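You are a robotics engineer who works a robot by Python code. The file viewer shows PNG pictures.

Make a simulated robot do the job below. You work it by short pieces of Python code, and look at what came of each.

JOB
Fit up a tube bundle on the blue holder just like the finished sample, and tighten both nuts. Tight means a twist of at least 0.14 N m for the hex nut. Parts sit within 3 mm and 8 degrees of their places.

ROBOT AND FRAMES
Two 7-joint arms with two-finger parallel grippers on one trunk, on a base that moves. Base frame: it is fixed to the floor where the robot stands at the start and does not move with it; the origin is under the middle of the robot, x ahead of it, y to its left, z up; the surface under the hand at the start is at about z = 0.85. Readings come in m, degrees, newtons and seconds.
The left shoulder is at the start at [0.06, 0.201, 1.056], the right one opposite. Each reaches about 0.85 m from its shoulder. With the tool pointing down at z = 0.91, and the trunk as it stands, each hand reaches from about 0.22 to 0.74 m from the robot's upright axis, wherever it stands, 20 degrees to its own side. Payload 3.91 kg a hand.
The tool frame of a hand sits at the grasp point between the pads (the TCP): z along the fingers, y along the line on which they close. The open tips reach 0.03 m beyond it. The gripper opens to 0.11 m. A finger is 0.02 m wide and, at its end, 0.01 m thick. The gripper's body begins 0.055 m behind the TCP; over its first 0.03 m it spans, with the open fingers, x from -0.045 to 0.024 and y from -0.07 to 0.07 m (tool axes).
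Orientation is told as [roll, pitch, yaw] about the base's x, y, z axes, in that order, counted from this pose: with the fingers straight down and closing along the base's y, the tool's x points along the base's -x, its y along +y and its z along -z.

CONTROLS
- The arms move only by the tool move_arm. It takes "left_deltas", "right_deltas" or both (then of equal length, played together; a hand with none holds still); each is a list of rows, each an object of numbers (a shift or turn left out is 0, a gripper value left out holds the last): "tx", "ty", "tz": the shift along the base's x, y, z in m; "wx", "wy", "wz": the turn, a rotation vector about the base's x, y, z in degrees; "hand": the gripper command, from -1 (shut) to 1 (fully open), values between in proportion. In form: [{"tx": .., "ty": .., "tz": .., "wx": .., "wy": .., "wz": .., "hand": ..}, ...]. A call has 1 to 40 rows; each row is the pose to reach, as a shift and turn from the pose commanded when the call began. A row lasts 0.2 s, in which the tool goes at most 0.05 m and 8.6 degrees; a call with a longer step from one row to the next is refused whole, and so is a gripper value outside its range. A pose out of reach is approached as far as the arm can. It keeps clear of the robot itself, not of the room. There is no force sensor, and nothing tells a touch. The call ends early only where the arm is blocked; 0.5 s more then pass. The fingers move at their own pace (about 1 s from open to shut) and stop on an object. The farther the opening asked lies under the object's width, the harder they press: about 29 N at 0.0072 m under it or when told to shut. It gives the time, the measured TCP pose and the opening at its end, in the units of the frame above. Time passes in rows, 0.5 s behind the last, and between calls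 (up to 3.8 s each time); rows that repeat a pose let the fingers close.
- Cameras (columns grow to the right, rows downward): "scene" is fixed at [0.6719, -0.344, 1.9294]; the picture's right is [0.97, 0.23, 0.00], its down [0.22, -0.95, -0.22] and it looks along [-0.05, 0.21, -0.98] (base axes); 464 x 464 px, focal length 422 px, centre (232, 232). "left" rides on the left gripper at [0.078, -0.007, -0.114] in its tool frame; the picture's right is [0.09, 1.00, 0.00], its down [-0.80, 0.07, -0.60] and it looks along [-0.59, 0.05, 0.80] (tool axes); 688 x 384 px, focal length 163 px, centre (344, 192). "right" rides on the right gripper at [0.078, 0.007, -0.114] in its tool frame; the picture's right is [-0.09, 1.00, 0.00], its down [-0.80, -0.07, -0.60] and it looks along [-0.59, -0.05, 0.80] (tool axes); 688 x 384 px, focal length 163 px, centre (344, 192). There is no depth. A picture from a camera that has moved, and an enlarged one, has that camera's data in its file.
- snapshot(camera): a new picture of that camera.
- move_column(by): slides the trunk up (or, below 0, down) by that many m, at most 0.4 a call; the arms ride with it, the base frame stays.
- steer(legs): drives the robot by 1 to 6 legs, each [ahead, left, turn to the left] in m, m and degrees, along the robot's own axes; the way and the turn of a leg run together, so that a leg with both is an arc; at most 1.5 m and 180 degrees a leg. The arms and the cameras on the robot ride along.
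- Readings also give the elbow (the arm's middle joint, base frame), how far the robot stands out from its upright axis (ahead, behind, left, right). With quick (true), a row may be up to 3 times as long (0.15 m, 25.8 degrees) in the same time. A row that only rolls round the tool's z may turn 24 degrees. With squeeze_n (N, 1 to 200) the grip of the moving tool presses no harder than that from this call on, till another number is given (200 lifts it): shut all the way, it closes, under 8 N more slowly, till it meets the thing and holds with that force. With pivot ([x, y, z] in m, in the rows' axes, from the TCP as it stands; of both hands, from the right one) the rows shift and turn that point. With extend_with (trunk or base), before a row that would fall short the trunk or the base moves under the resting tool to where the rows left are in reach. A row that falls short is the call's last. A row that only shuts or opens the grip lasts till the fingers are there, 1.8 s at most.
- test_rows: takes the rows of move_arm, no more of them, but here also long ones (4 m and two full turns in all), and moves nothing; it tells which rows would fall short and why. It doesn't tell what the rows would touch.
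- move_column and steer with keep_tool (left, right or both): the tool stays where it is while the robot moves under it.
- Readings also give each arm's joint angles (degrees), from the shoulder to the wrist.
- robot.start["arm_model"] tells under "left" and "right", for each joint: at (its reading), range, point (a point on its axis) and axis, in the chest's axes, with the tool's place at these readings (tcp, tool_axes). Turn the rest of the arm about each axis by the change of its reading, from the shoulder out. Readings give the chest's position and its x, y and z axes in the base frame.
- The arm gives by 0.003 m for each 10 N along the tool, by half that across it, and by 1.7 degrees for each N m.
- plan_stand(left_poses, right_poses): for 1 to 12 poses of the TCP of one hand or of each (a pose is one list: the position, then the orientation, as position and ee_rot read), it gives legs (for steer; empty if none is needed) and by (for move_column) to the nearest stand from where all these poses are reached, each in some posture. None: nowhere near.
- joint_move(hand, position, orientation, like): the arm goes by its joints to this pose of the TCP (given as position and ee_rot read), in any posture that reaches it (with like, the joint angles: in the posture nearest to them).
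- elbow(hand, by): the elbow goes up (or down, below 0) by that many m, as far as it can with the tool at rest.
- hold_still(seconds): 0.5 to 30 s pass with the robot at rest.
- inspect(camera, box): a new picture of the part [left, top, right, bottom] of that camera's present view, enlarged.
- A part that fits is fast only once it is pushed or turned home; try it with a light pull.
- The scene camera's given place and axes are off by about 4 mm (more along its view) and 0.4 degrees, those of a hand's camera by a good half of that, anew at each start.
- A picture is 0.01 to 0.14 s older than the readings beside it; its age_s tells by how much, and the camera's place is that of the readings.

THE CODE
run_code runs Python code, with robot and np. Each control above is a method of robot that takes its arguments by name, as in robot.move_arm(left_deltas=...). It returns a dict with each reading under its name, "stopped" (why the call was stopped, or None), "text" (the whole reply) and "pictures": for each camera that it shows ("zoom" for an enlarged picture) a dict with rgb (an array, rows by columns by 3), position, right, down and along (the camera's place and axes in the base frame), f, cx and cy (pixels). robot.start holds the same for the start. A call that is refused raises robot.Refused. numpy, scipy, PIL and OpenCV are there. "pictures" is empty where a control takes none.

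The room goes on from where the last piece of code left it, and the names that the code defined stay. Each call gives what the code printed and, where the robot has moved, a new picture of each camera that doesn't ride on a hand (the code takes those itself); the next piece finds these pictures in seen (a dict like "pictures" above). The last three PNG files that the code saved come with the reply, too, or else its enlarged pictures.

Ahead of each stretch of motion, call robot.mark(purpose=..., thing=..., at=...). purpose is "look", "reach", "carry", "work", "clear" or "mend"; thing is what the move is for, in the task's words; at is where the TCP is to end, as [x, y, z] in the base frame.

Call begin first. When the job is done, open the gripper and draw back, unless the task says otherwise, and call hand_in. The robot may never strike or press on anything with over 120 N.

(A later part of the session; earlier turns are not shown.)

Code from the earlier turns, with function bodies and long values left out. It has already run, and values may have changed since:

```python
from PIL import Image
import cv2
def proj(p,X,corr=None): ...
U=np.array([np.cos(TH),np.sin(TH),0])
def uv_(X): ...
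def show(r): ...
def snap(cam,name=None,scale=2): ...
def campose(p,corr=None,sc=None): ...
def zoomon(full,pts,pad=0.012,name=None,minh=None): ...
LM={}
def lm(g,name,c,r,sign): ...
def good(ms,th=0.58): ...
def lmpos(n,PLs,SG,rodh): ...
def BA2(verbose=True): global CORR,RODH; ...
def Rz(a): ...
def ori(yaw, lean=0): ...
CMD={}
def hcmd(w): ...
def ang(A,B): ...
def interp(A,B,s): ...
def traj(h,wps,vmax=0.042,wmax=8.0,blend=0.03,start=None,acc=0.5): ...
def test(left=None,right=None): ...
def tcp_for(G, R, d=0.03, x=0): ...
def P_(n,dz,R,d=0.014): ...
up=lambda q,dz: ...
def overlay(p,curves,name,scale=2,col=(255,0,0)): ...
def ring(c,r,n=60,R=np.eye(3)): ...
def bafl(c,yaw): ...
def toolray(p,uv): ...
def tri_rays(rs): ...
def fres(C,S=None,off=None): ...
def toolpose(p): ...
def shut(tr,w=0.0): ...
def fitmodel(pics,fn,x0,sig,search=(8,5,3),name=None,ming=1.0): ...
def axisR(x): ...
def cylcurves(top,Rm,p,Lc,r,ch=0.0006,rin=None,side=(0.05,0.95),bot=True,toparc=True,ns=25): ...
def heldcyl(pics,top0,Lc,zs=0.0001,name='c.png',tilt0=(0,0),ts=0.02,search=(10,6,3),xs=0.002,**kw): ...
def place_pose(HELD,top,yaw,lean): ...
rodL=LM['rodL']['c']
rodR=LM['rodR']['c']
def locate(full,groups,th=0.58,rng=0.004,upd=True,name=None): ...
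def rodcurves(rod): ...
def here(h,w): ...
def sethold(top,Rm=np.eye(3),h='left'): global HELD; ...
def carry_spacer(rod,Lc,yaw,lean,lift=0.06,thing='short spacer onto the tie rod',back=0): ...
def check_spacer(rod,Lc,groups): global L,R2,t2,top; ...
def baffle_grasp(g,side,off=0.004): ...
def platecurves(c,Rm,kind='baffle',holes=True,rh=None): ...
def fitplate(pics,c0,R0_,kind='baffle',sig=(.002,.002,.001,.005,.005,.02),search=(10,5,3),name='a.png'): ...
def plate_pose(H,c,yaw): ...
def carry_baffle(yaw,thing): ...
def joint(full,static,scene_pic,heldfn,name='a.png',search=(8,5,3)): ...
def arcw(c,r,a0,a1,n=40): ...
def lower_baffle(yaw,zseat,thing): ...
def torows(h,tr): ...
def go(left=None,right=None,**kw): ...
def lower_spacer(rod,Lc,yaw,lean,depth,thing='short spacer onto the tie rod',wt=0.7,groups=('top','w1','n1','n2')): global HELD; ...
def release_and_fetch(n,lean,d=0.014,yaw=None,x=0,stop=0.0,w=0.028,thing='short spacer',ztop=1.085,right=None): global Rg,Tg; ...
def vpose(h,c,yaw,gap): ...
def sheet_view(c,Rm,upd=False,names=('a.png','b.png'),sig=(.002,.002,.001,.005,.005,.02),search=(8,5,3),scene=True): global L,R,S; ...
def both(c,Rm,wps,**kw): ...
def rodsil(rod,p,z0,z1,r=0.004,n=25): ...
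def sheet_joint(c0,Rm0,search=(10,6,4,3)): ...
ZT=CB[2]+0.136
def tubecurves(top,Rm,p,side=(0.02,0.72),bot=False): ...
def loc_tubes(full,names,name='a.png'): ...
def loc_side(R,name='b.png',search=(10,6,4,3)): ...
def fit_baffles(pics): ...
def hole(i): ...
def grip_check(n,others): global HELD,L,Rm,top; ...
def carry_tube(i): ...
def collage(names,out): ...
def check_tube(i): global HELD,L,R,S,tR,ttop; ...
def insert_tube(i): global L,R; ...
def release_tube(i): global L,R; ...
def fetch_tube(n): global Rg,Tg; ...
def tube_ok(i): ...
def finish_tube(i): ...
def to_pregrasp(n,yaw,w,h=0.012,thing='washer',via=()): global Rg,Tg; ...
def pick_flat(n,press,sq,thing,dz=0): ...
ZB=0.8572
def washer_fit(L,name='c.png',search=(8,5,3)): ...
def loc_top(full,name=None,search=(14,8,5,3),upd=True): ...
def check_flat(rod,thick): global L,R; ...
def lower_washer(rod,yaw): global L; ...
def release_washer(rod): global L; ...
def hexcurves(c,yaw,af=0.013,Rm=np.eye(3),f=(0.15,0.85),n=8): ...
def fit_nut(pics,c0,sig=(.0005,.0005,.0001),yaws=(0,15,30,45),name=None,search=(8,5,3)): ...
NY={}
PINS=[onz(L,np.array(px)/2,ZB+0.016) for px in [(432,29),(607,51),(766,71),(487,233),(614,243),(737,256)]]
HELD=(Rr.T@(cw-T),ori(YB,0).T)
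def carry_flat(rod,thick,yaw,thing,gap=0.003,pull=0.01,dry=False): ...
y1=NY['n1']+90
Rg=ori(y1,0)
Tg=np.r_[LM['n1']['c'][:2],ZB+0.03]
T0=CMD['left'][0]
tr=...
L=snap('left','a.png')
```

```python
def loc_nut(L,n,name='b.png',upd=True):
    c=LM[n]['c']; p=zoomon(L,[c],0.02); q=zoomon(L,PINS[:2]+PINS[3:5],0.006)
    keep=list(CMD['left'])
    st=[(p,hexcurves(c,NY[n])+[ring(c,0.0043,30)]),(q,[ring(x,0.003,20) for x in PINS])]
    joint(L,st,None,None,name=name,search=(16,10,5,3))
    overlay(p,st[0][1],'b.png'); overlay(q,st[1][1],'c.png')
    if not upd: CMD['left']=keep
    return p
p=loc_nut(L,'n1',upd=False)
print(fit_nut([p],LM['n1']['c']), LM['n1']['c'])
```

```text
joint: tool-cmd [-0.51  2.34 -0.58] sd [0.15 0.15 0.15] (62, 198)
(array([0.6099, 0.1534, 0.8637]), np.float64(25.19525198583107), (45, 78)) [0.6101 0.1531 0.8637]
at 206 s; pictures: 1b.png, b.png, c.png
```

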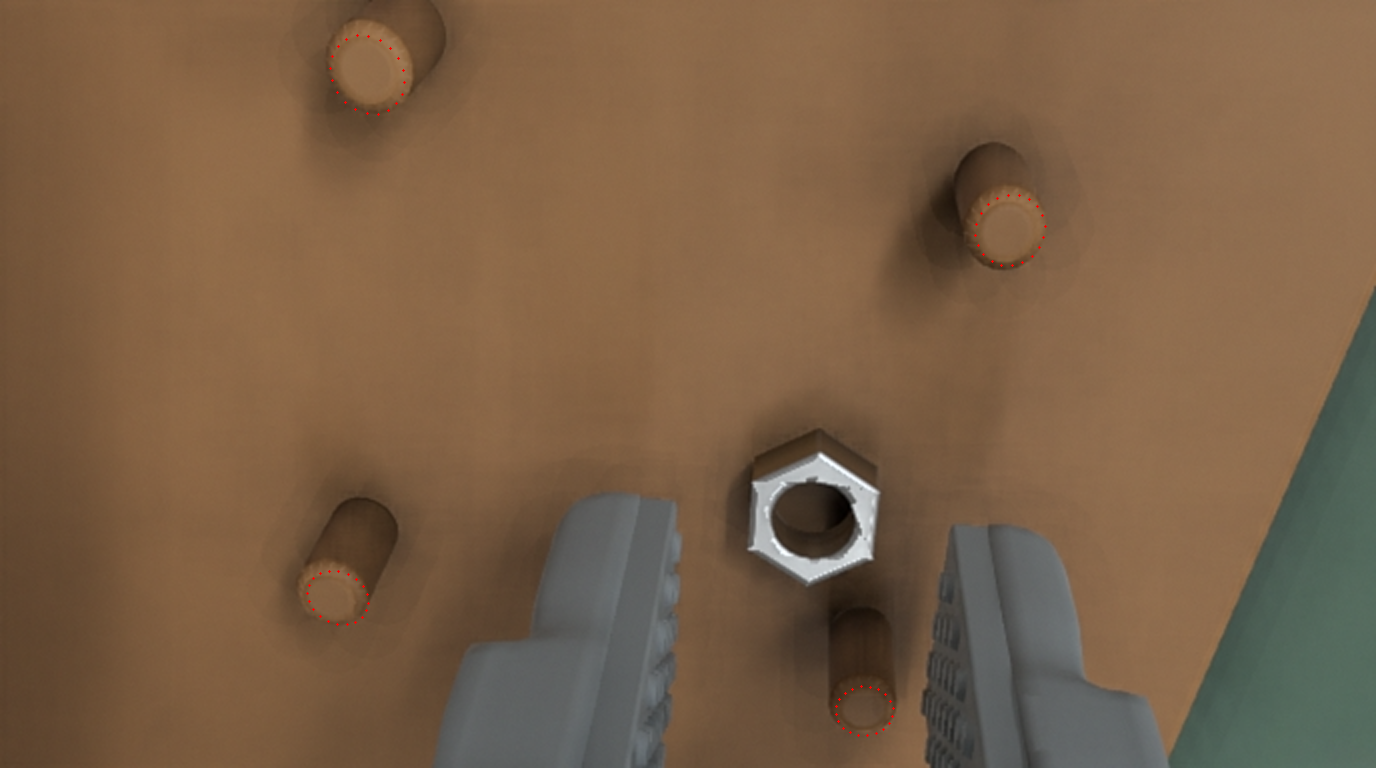

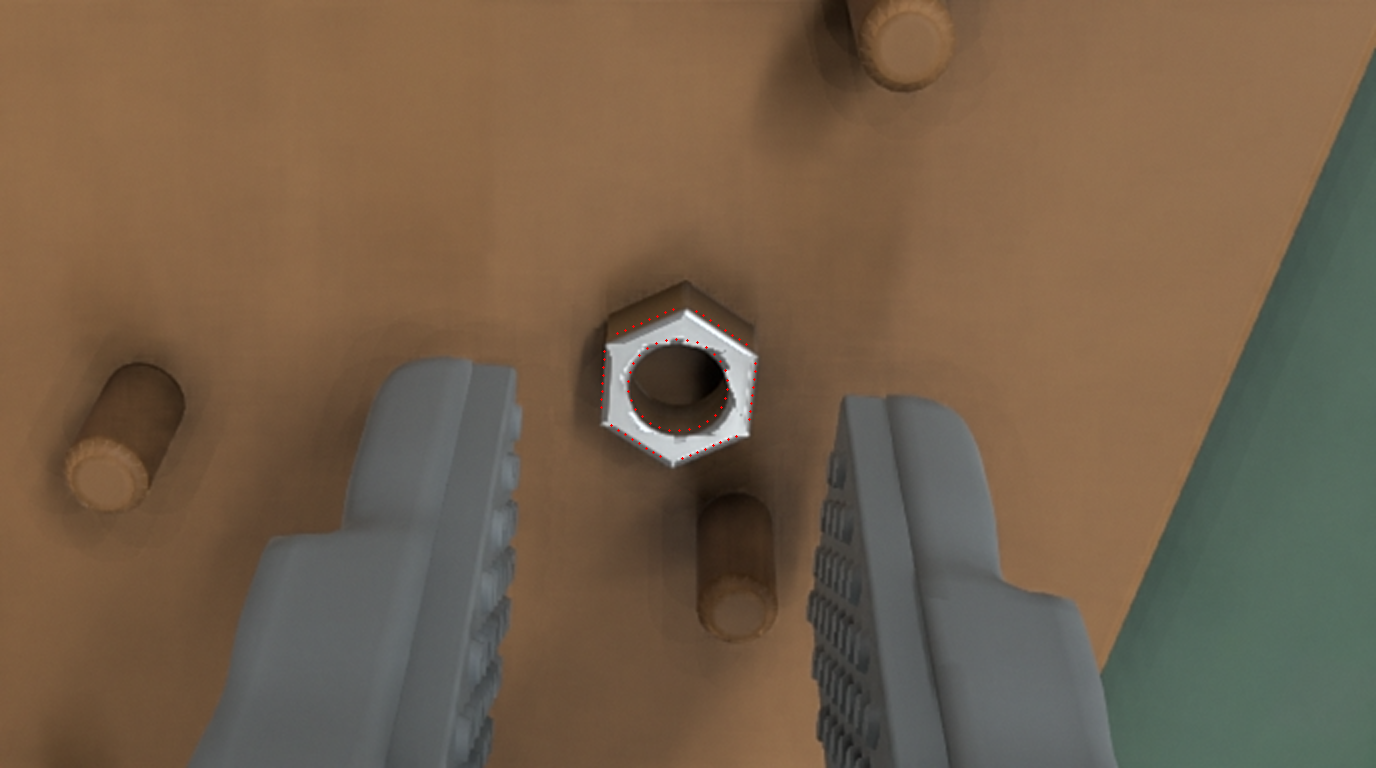

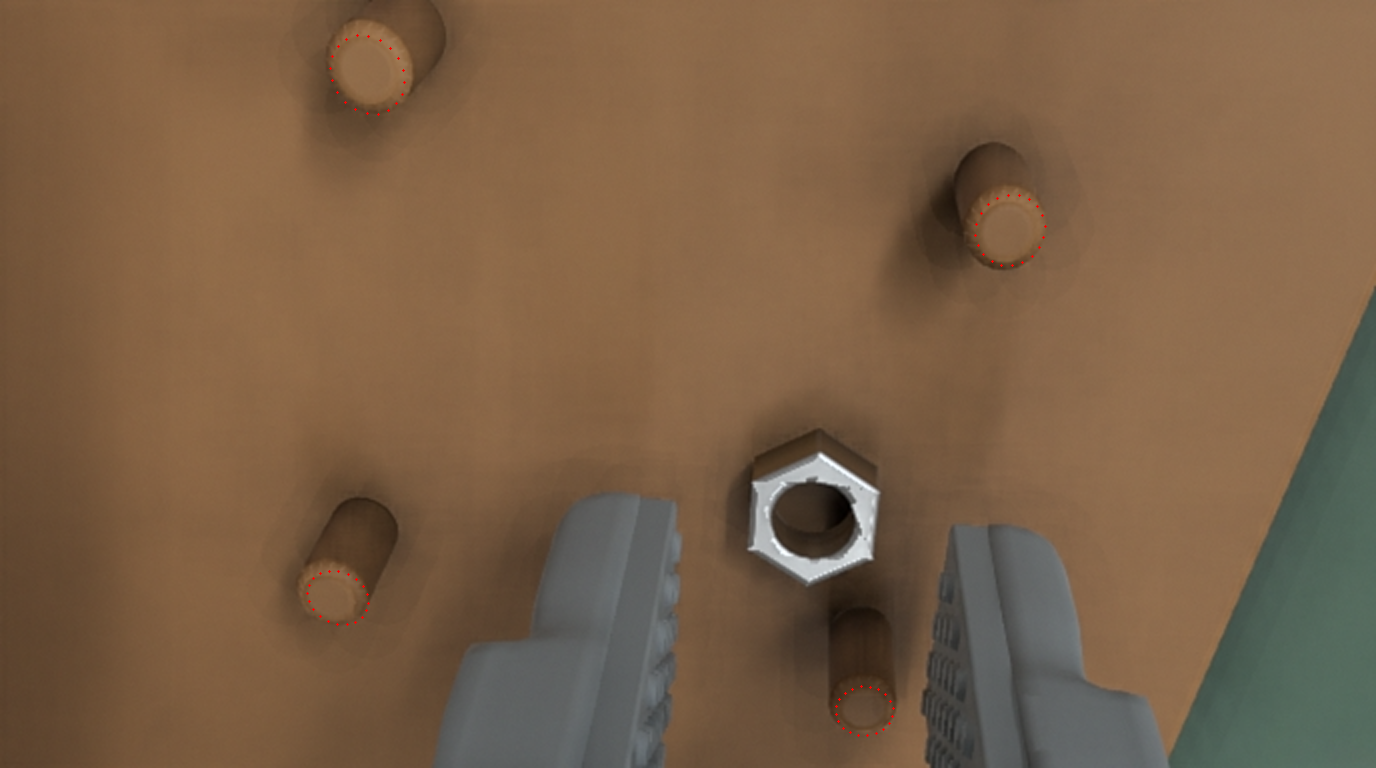

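```python
T,Rr=toolpose(L); cn,yn,k=fit_nut([p],LM['n1']['c'])
T=T+(LM['n1']['c']-cn)*[1,1,0]; T[2]=CMD['left'][0][2]-0.0007
print('tool-cmd',np.round((T-CMD['left'][0])*1000,2))
CMD['left']=[T,CMD['left'][1]]; Rg=ori(90+24.5,0)
pick_flat('n1',0,15,'hex nut',dz=0.0009)
def nut_in_tool(L,c0=None,name='b.png',sig=(.001,.001,.001),search=(12,8,5,3)):
    T,Rr=toolpose(L); c0=T+Rr@(HELD[0] if c0 is None else np.array(c0)); pl=zoomon(L,[c0],0.02)
    yaw=np.degrees(np.arctan2(Rr[1,1],Rr[0,1]))
    c,y,k=fit_nut([pl],c0,sig,yaws=(yaw%60,),search=search)
    overlay(pl,hexcurves(c,y)+[ring(c,0.0043,30)],name)
    ct=Rr.T@(c-T); print('nut top in tool',np.round(ct*1000,2),'yaw rel',round((y-yaw+30)%60-30,1),k,'world',np.round(c,4)); return ct,y,pl
L=snap('left'); ct,y,pl=nut_in_tool(L,[0,0,0.0244])
```

```text
tool-cmd [-0.3   2.09 -0.7 ]
t=208.6 rows=5 left: err mm [ 0.8 -0.7  1.9] deg [ 0.14  0.17 -0.2 ] w 0.0122 elbow [0.376 0.072 1.277] q [0.2, 60.2, -2.6, 66.0, -21.8, 55.3, 114.8] chest z 1.1173
nut top in tool [-0.55  0.05 25.12] yaw rel -1.0 (34, 78) world [0.6106 0.1531 0.8653]
at 209 s; pictures: scene, b.png
```

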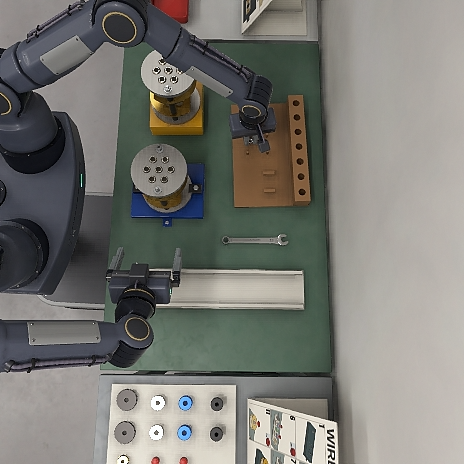

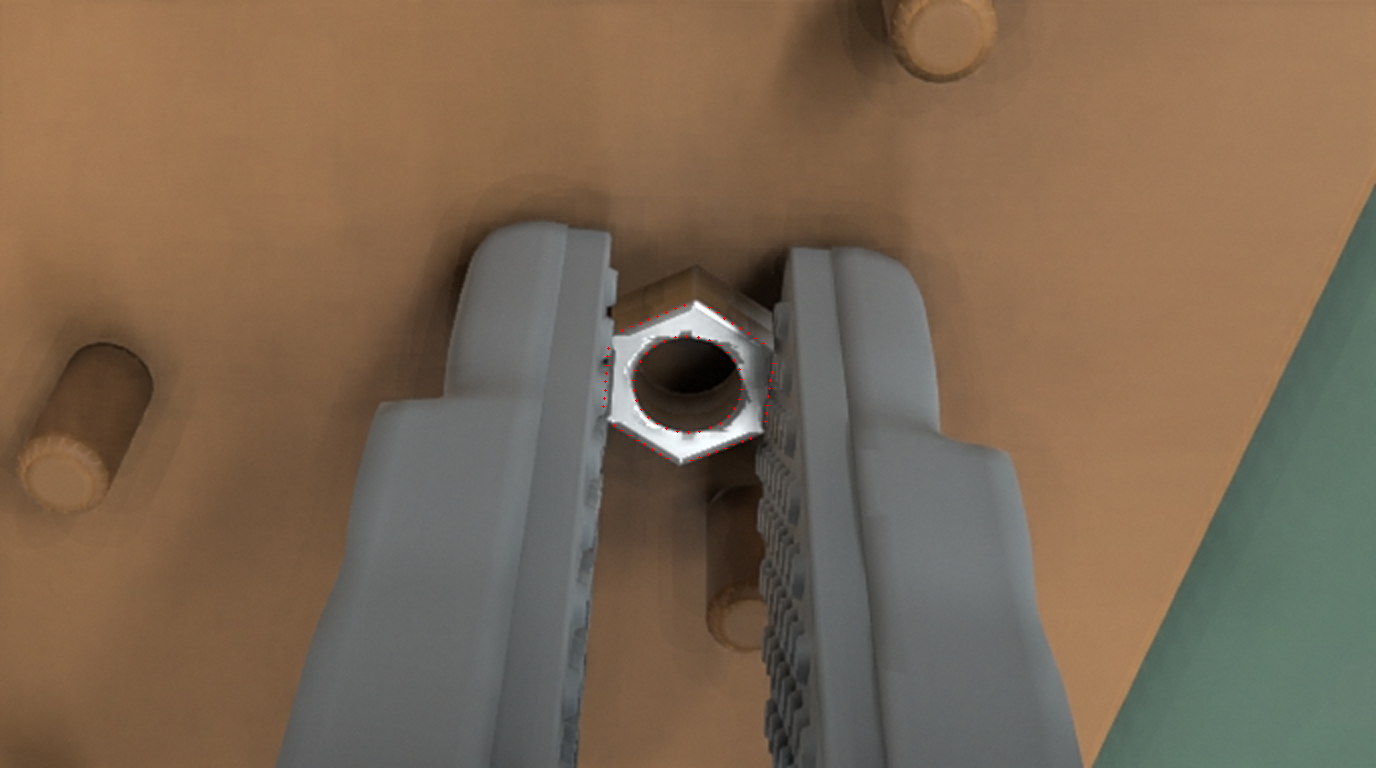

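```python
NT=0.0065
HELD=(np.array([-0.0005,0,0.0249]),CMD['left'][1].T.copy())
YN=114.5
tx,tr=carry_flat(rodR,NT,YN,'',pull=0.03,dry=True); print(len(tr),tx[:300])
print(np.round([t[0] for t in tr],3))
assert 'every row is in reach' in tx
carry_flat(rodR,NT,YN,'hex nut onto the tie rod',pull=0.03)
L=snap('left'); loc_top(L,'a.png')
ct,y,pl=nut_in_tool(L,name='b.png',sig=(.001,.001,.0005))
R=snap('right'); loc_side(R,name=None)
T,Rr=CMD['left']; c=T+Rr@ct; print('nut bottom - rod',np.round((c-[0,0,NT]-rodR)*1000,2))
pr=zoomon(R,[c,rodR-[0,0,.012]],0.012); overlay(pr,hexcurves(c,y)+hexcurves(c-[0,0,NT],y)+[ring(rodR,0.003,20)],'c.png')
```

```text
14 every row is in reach
[[ 0.61   0.153  0.909]
 [ 0.607  0.149  0.947]
 [ 0.603  0.143  0.986]
 [ 0.598  0.136  1.024]
 [ 0.585  0.118  1.058]
 [ 0.565  0.09   1.076]
 [ 0.542  0.058  1.079]
 [ 0.519  0.026  1.078]
 [ 0.496 -0.007  1.078]
 [ 0.473 -0.039  1.077]
 [ 0.452 -0.068  1.077]
 [ 0.442 -0.082  1.075]
 [ 0.44  -0.084  1.068]
 [ 0.44  -0.084  1.06 ]]
t=211.8 rows=14 left: err mm [ 0.7 -1.4  1.5] deg [ 0.09  0.04 -0.1 ] w 0.0122 elbow [0.235 0.025 1.418] q [-32.5, 31.8, 3.3, 100.7, -20.8, 61.1, 151.5] chest z 1.1154
joint: tool-cmd [ 0.94 -1.93  1.14] sd [0.16 0.15 0.09] (154, 284)
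nut top in tool [-0.94  0.52 25.35] yaw rel -2.5 (35, 78) world [ 0.4406 -0.0854  1.0361]
joint: tool-cmd [ 0.06 -1.79  1.72] sd [0.31 0.23 0.26] (185, 200)
nut bottom - rod [ 0.32 -1.71  3.69]
at 212 s; pictures: scene, a.png, b.png, c.png
```

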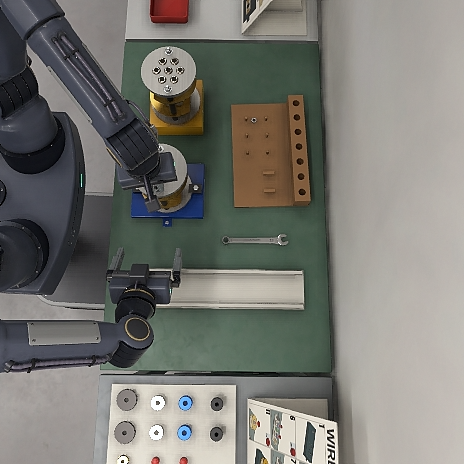

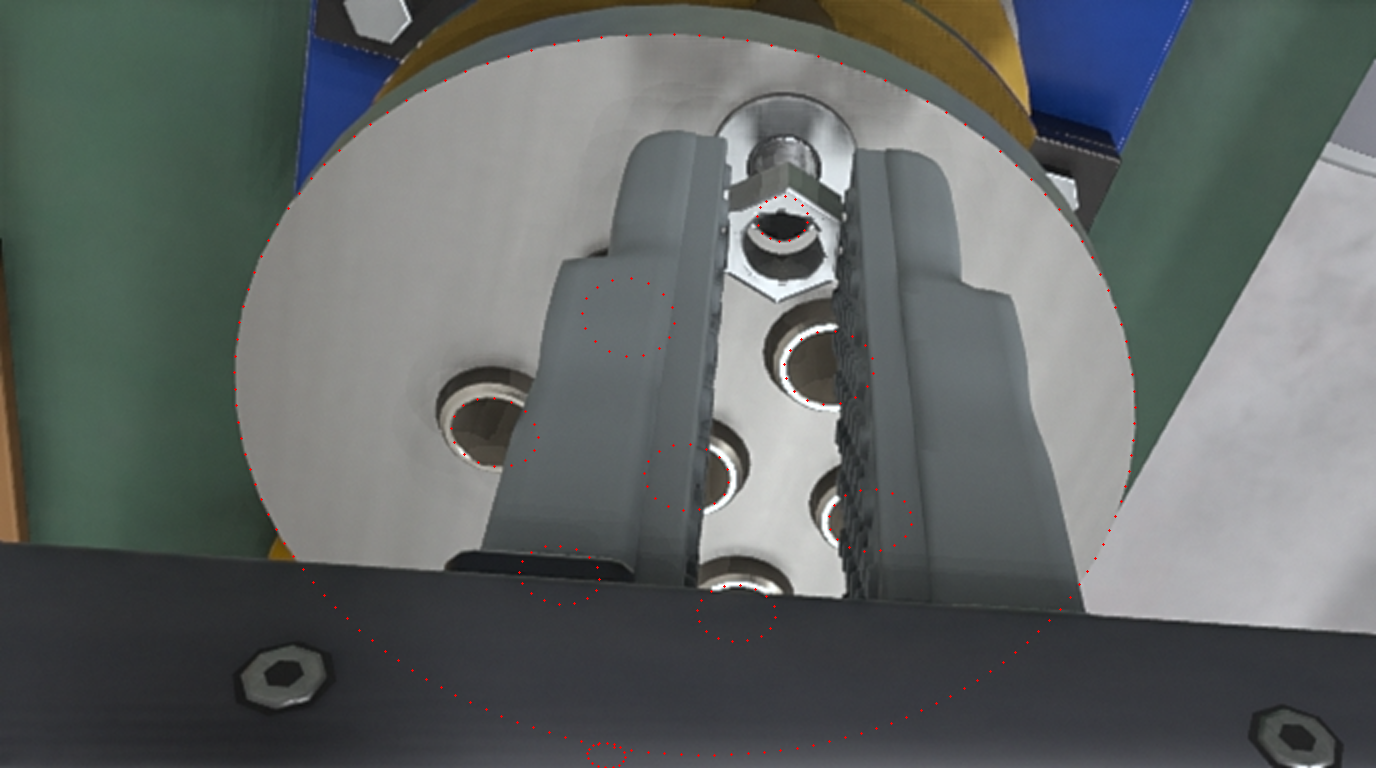

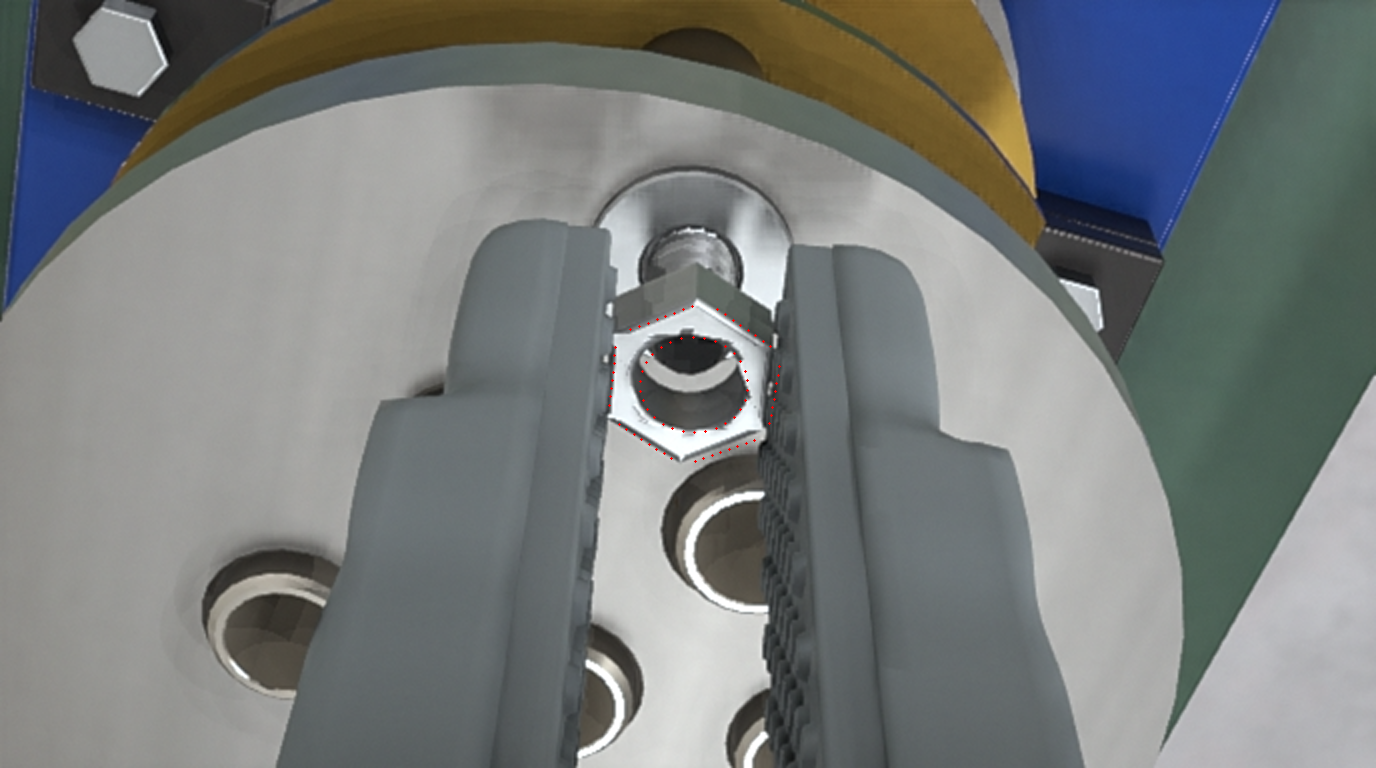

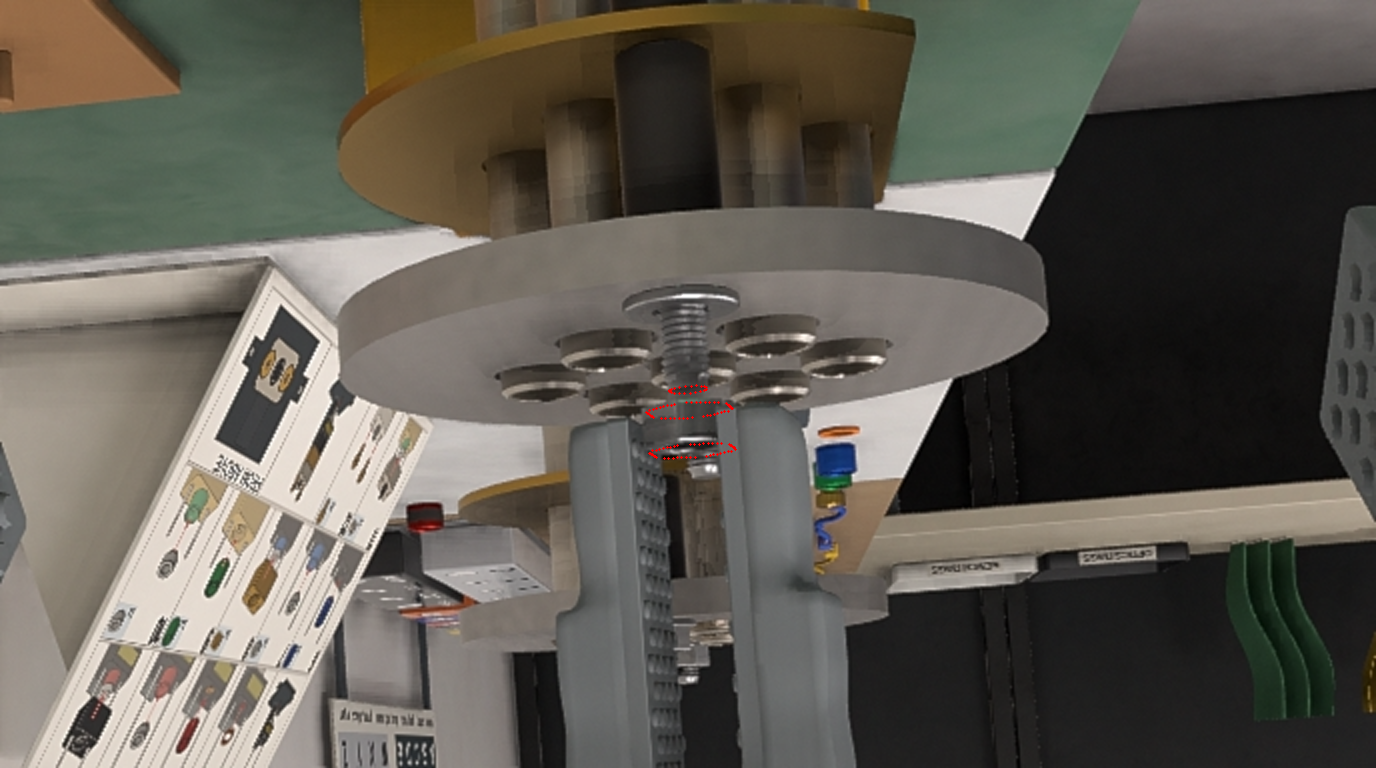

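```python
def flipzoom(p,curves,name,pts,pad=0.012,scale=6):
    uv=proj(p,np.atleast_2d(pts)); o,M=campose(p); m=p['f']*pad/((np.atleast_2d(pts)[0]-o)@M[:,2])
    lo=np.maximum((uv.min(0)-m*np.array([1.8,1])).astype(int),0); hi=(uv.max(0)+m*np.array([1.8,1])).astype(int)
    im=np.asarray(p['rgb']).astype(np.uint8)[lo[1]:hi[1],lo[0]:hi[0]]; im=cv2.resize(im,None,fx=scale,fy=scale,interpolation=cv2.INTER_CUBIC)
    for c in curves:
        for u,v in (proj(p,np.atleast_2d(c))-lo)*scale: cv2.circle(im,(int(u),int(v)),1,(255,0,0),-1)
    Image.fromarray(im[::-1,::-1].copy()).save(name)
pr=zoomon(R,[c,rodR-[0,0,.012]],0.008)
print(pr['f'],campose(pr)[0],uv_(campose(pr)[0]))
flipzoom(pr,[],'a.png',[c,rodR-[0,0,.012]],0.008)
flipzoom(pr,hexcurves(c,y)+hexcurves(c-[0,0,NT],y)+[ring(rodR,0.003,20),ring(np.r_[rodR[:2],ZT+0.0018],0.0094,40)],'b.png',[c,rodR-[0,0,.012]],0.008)
overlay(pl,[],'c.png')
```

```text
979.3 [ 0.5015 -0.3882  1.0841] [ 0.4027 -0.4899  1.0841]
at 212 s; pictures: a.png, b.png, c.png
```

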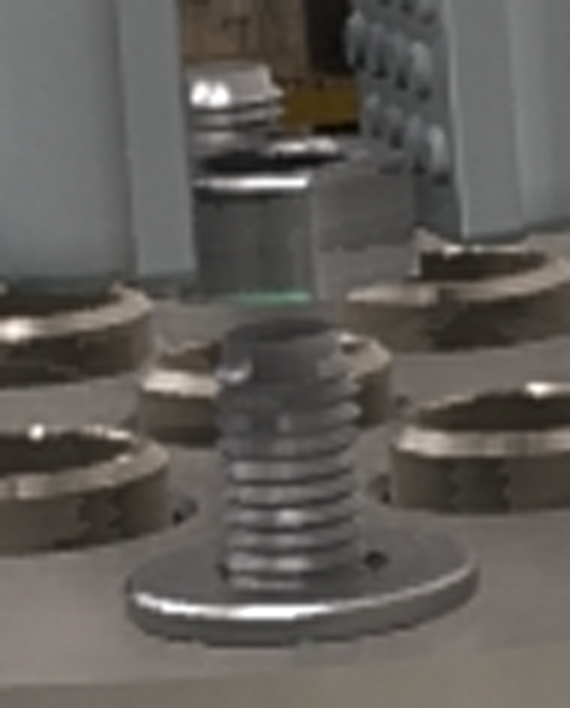

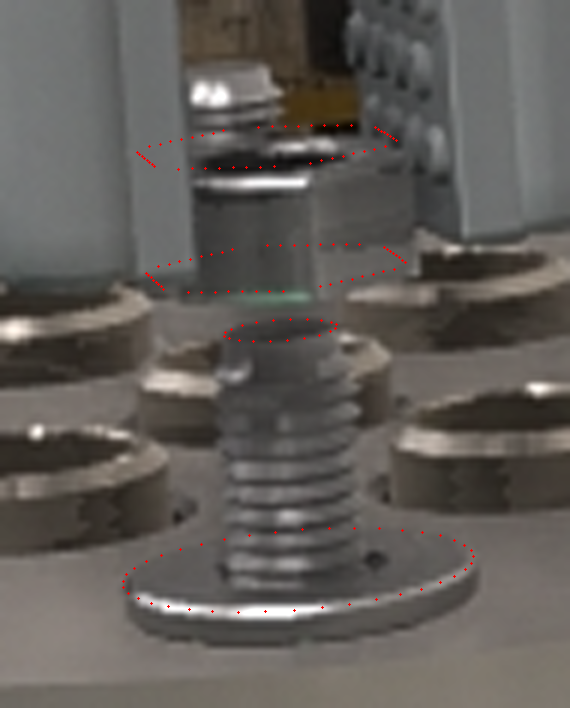

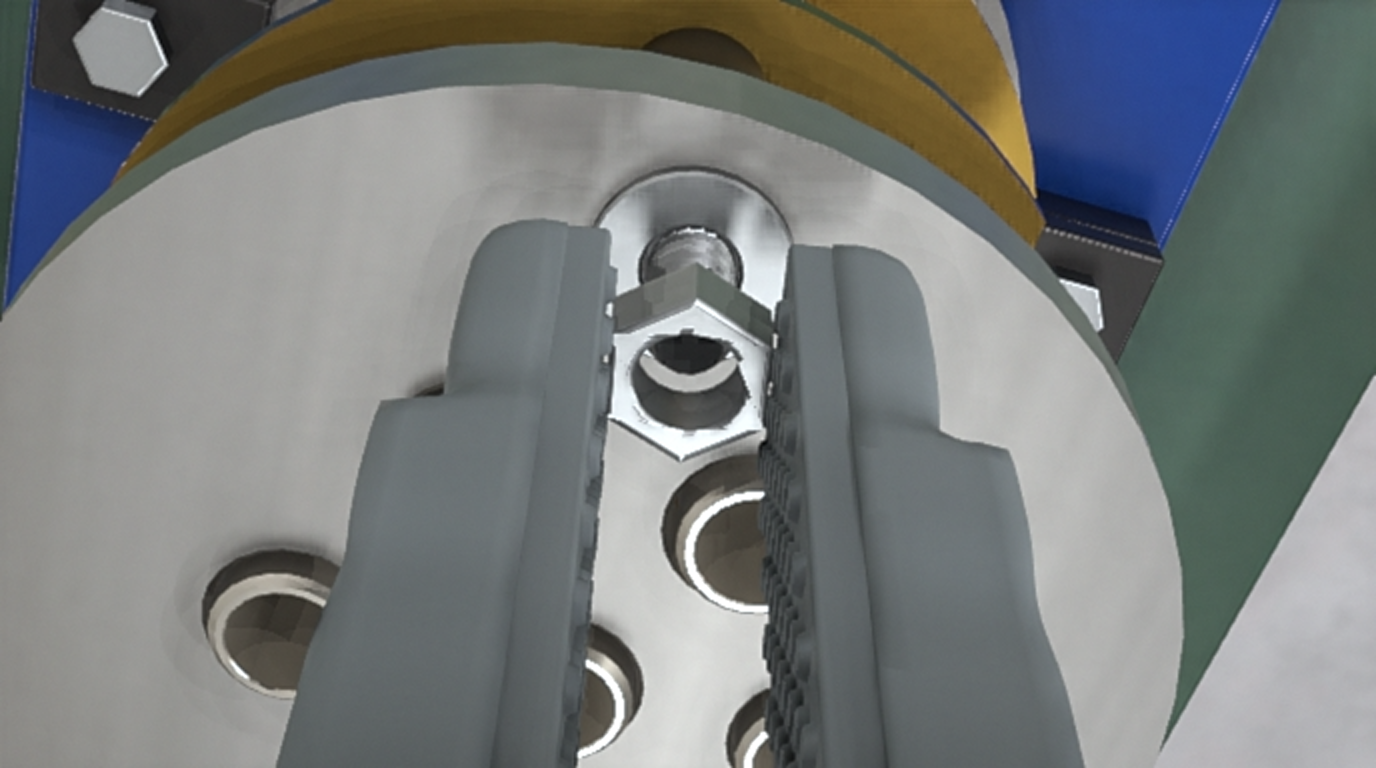

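```python
HELD=(np.array([-0.001,0.0001,0.0259]),ori(YN,0).T.copy())
def nut_pose(rod,zb,yaw):   # TCP pose that puts the nut's bottom at height zb over the rod's top
    R_=ori(yaw,0); return rod+[0,0,zb+NT]-R_@HELD[0],R_
# what kinds of fast roll rows are taken?
for row in (dict(wz=-23),dict(wz=-23,tz=-0.0001),dict(wz=-23,tz=-0.0001,tx=0.0004),dict(wz=-23,hand=-0.6)):
    print(row,robot.test_rows(left_deltas=[row])['text'][:200])
T1,R1=nut_pose(rodR,0.0008,YN); T2,_=nut_pose(rodR,-0.0025,YN)
robot.mark(purpose='carry',thing='hex nut onto the tie rod',at=T2.tolist())
go(left=[(T1,R1,None),((T1+T2)/2,R1,None),(T2,R1,None)])
def look_nut(rod,names=('a.png','b.png')):
    global L,R,pl,pr,c
    L=snap('left'); loc_top(L,upd=False); T,Rr=toolpose(L); c=T+Rr@HELD[0]
    print('held-model nut bottom - rod',np.round((c-[0,0,NT]-rod)*1000,2),'tips over sheet',round((T[2]-0.03-ZT)*1000,2))
    yaw=np.degrees(np.arctan2(Rr[1,1],Rr[0,1]))
    pl=zoomon(L,[c],0.02); overlay(pl,hexcurves(c,yaw)+[ring(rod,0.003,20)],names[0])
    R=snap('right'); loc_side(R,name=None); pr=zoomon(R,[rod+[0,0,.008],rod-[0,0,.012]],0.008)
    flipzoom(pr,[ring(rod,0.003,12)],names[1],[rod+[0,0,.008],rod-[0,0,.012]],0.010)
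look_nut(rodR)
```

```text
{'wz': -23} every row is in reach
{'wz': -23, 'tz': -0.0001} every row is in reach
{'wz': -23, 'tz': -0.0001, 'tx': 0.0004} every row is in reach
{'wz': -23, 'hand': -0.6} every row is in reach
t=212.8 rows=3 left: err mm [-1.  -0.4  0.2] deg [ 0.09  0.04 -0.1 ] w 0.0122 elbow [0.232 0.024 1.42 ] q [-32.3, 32.0, 3.1, 101.6, -21.0, 59.9, 151.5] chest z 1.1154
joint: tool-cmd [-0.53  0.25 -0.45] sd [0.15 0.15 0.09] (139, 284)
held-model nut bottom - rod [-0.51  0.35 -2.95] tips over sheet 14.17
joint: tool-cmd [-0.03 -1.85  1.73] sd [0.31 0.23 0.26] (183, 200)
at 213 s; pictures: scene, a.png, b.png
```

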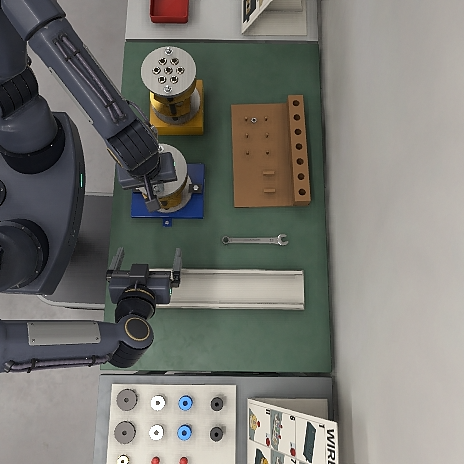

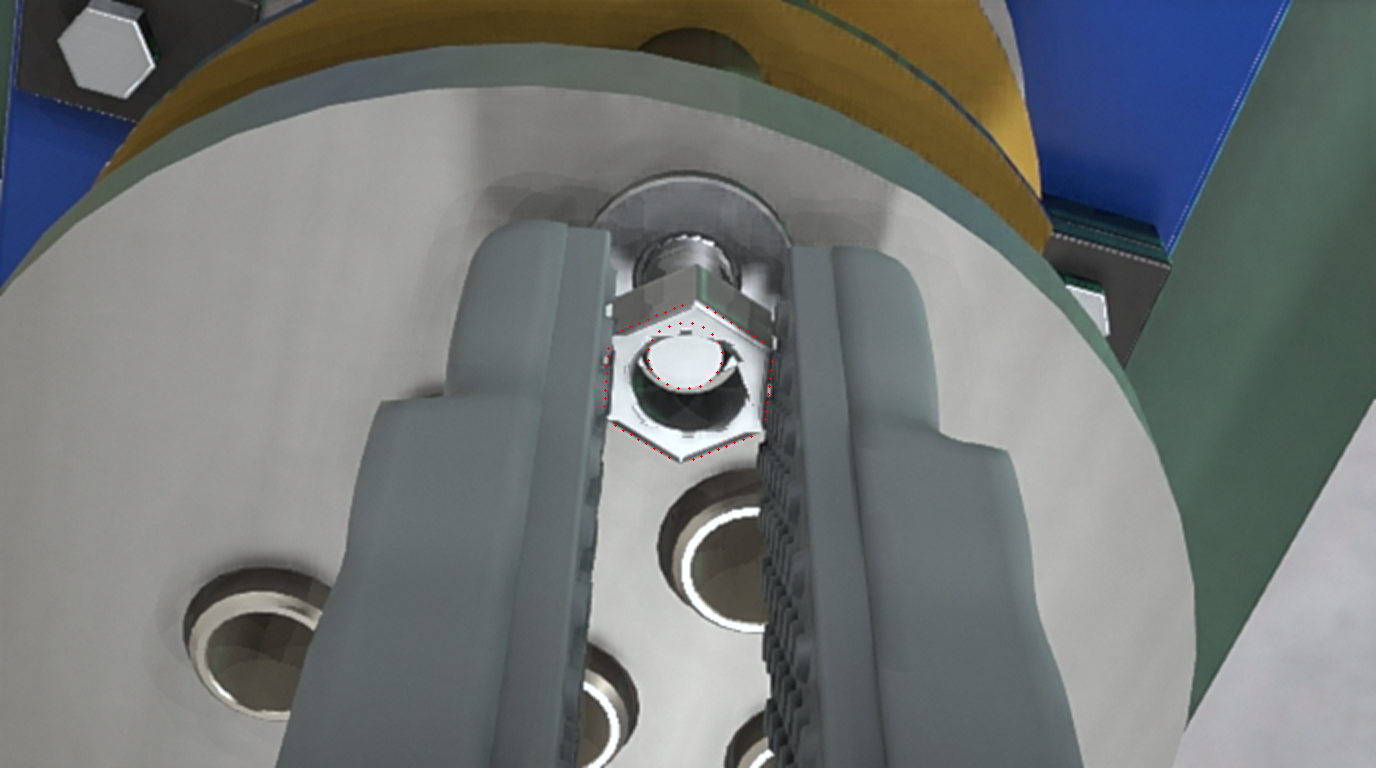

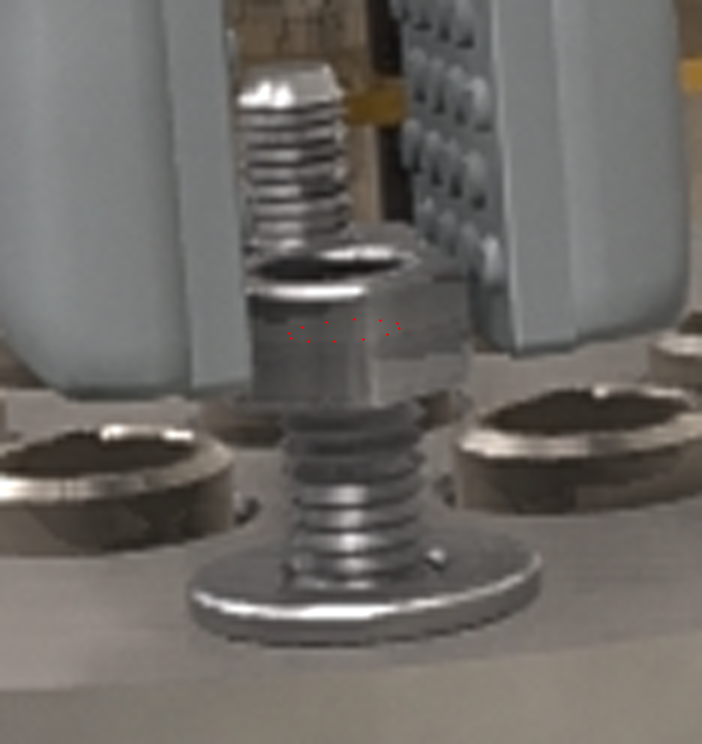

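```python
PITCH=0.00125
def roll(axis_xy,off,y0,y1,z0,z1,step=22.0,w=None,zextra=0.0):
    """rows about a vertical axis; off = the axis' place in the tool; eased at both ends"""
    A=abs(y1-y0); n=int(np.ceil(A/step+0.8)); v=np.ones(n)
    if n>2: v[0]=v[-1]=0.6
    s=np.cumsum(v)/v.sum(); out=[]
    for i,si in enumerate(s):
        R_=ori(y0+(y1-y0)*si,0); T=np.r_[axis_xy-(R_@np.r_[off[:2],0])[:2],z0+(z1-z0)*si-zextra*min(1,(i+1)/3)]
        out.append((T,R_,w))
    return out
T0,R0c=CMD['left']; ax=(T0+R0c@HELD[0])[:2]+np.array([0.0003,-0.0002])
tr=roll(ax,HELD[0],YN,YN-300,T0[2],T0[2]-PITCH*300/360,step=15,zextra=0.0015)
robot.mark(purpose='work',thing='hex nut on the right tie rod',at=tr[-1][0].tolist())
go(left=tr)
look_nut(rodR)
```

```text
t=217.4 rows=21 left: err mm [-0.1 -0.2  0.9] deg [ 0.19 -0.12  0.  ] w 0.0122 elbow [0.349 0.123 1.301] q [8.3, 51.1, 64.3, 101.7, -57.6, 82.3, -119.8] chest z 1.1156
joint: tool-cmd [-0.57  0.01 -0.18] sd [0.14 0.15 0.09] (183, 284)
held-model nut bottom - rod [-0.21 -0.11 -5.22] tips over sheet 11.9
joint: tool-cmd [-0.01 -1.57  1.8 ] sd [0.31 0.23 0.26] (180, 200)
at 217 s; pictures: scene, a.png, b.png
```

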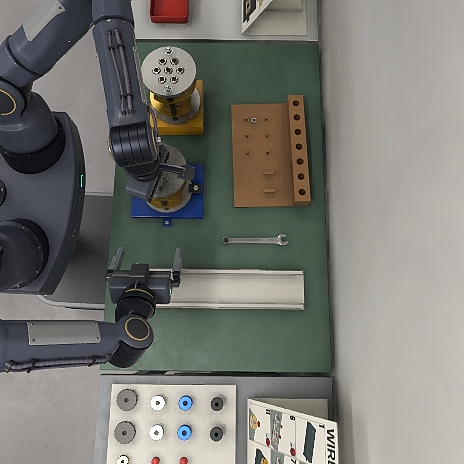

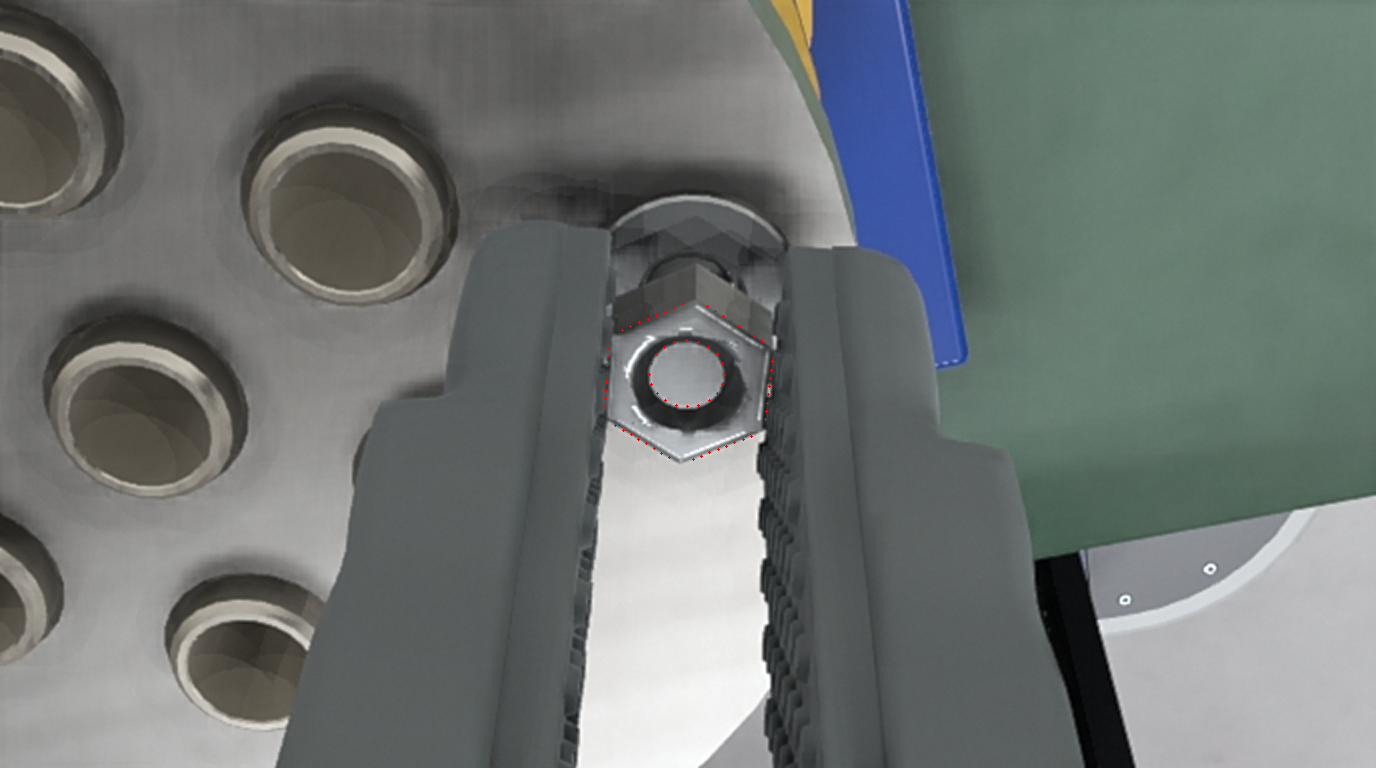

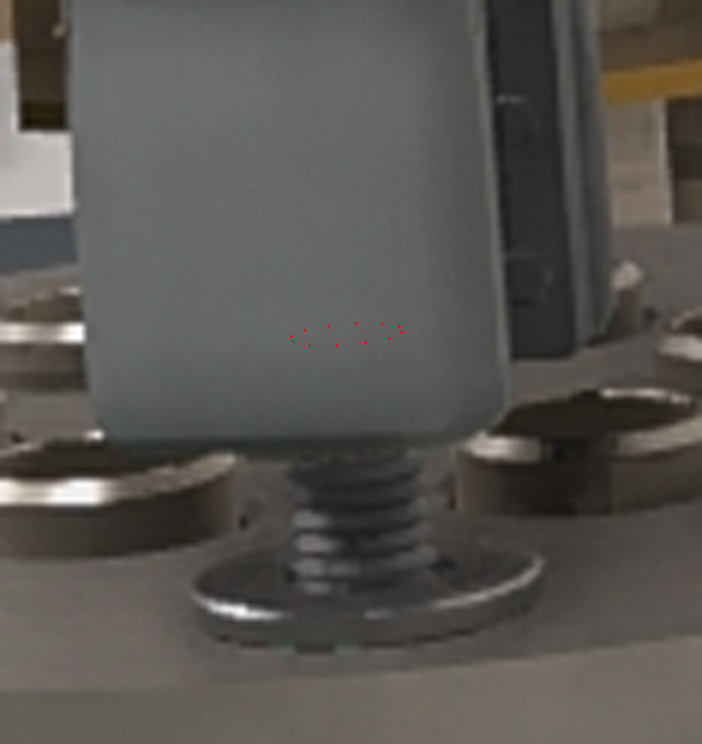

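```python
T0,R0c=CMD['left']
axR=rodR[:2]+np.array([0.0003,0.0])
tr=[(T0,R0c,0.020)]+roll(axR,np.zeros(3),YN-300,YN,T0[2],T0[2]-0.0012,step=23,w=0.020)
print(robot.test_rows(left_deltas=torows('left',tr))['text'])
robot.mark(purpose='work',thing='hex nut on the right tie rod',at=tr[-1][0].tolist())
go(left=tr)
def meas_nut(rod,zguess,names=('a.png','b.png'),side=True,sz=0.002):
    """nut on its rod: height of its top over the sheet and the yaw of its flats"""
    global L,R,pl,pr
    L=snap('left'); loc_top(L,upd=False); T,Rr=toolpose(L); hy=np.degrees(np.arctan2(Rr[1,1],Rr[0,1]))
    pl=zoomon(L,[np.r_[rod[:2],ZT+zguess]],0.02); best=None
    for dz in (0,-0.0015,0.0015):
        cc,y,k=fit_nut([pl],np.r_[rod[:2],ZT+zguess+dz],(.00015,.00015,sz),yaws=(hy%60,hy%60+20,hy%60-20))
        if best is None or k[0]>best[2][0]: best=(cc,y,k)
    cc,y,k=best; overlay(pl,hexcurves(cc,y)+[ring(rod,0.003,20)],names[0])
    print('nut top over sheet',round((cc[2]-ZT)*1000,2),'flat yaw',round(y,1),'rel to pads',round((y-hy+30)%60-30,1),k,'| tips over sheet',round((T[2]-0.03-ZT)*1000,2),'TCP-rod',np.round((T-rod)[:2]*1000,2))
    if side:
        R=snap('right'); loc_side(R,name=None); pts=[rod+[0,0,.006],rod-[0,0,.014]]; pr=zoomon(R,pts,0.008)
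        flipzoom(pr,[ring(rod,0.003,12)]+hexcurves(cc,y,n=4)+hexcurves(cc-[0,0,NT],y,n=4),names[1],pts,0.010)
    return cc,y,T
cc,y,T=meas_nut(rodR,0.016)
```

```text
every row is in reach
t=221.2 rows=15 left: err mm [-1.2  0.7  0.6] deg [-0.05 -0.13  0.2 ] w 0.0206 elbow [0.239 0.027 1.417] q [-31.5, 32.1, 3.7, 102.1, -21.5, 59.2, 152.1] chest z 1.1159
joint: tool-cmd [-0.54  0.6   0.04] sd [0.15 0.14 0.09] (145, 284)
nut top over sheet 12.23 flat yaw 23.0 rel to pads -1.8 (34, 78) | tips over sheet 10.92 TCP-rod [-0.24  0.6 ]
joint: tool-cmd [-0.05 -1.87  1.71] sd [0.31 0.23 0.26] (182, 200)
at 221 s; pictures: scene, a.png, b.png
```

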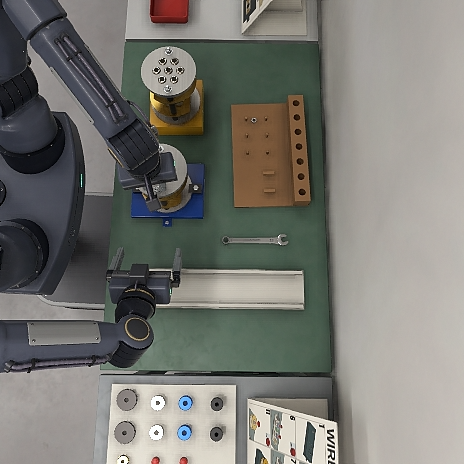

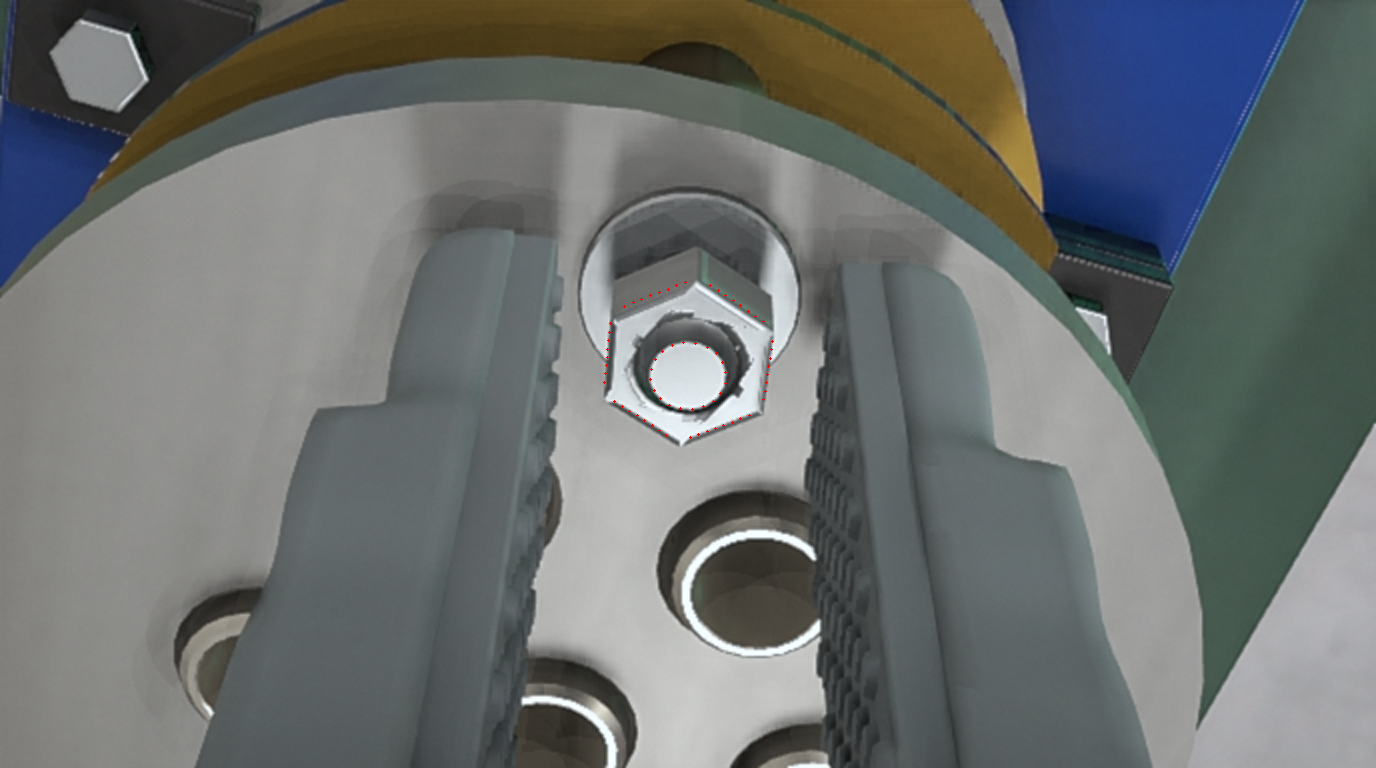

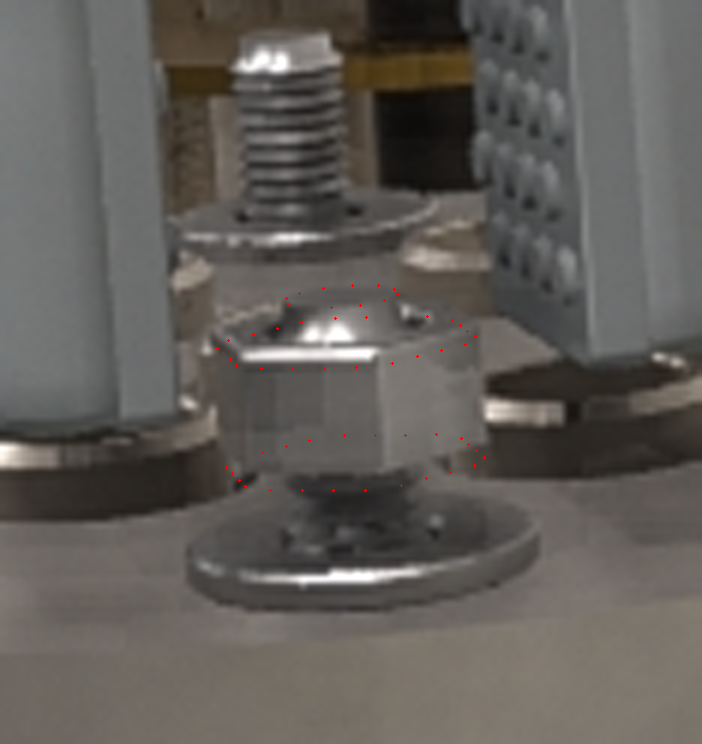

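```python
def stroke(ax,ztip,y0,y1,sq,pitch=PITCH,zextra=0.0,step=20,thing='hex nut on the right tie rod'):
    z0=ZT+0.03+ztip; R0_=ori(y0,0); T0=np.r_[ax,z0]
    tr=[(T0,R0_,None)] if np.linalg.norm(T0-CMD['left'][0])>0.0004 or ang(R0_,CMD['left'][1])>0.5 else []
    tr+=[(T0,R0_,0.0)]+roll(ax,np.zeros(3),y0,y1,z0,z0-pitch*abs(y1-y0)/360,step=step,zextra=zextra)
    robot.mark(purpose='work',thing=thing,at=tr[-1][0].tolist())
    return go(left=tr,squeeze_n=sq)
axR=rodR[:2]+np.array([0.0005,-0.0003])
stroke(axR,0.0076,YN-1,YN-301,15,zextra=0.0008,step=18)
cc,y,T=meas_nut(rodR,0.012,side=False)
```

```text
t=226.3 rows=20 left: err mm [-1.4  0.6  1.4] deg [ 0.22  0.18 -0.3 ] w 0.0123 elbow [0.349 0.123 1.298] q [8.6, 51.9, 64.3, 102.1, -58.4, 82.0, -120.7] chest z 1.1158
joint: tool-cmd [-0.47  0.39  0.73] sd [0.14 0.15 0.1 ] (173, 284)
nut top over sheet 12.12 flat yaw 22.0 rel to pads -1.4 (39, 78) | tips over sheet 6.49 TCP-rod [0.03 0.09]
at 226 s; pictures: scene, a.png
```

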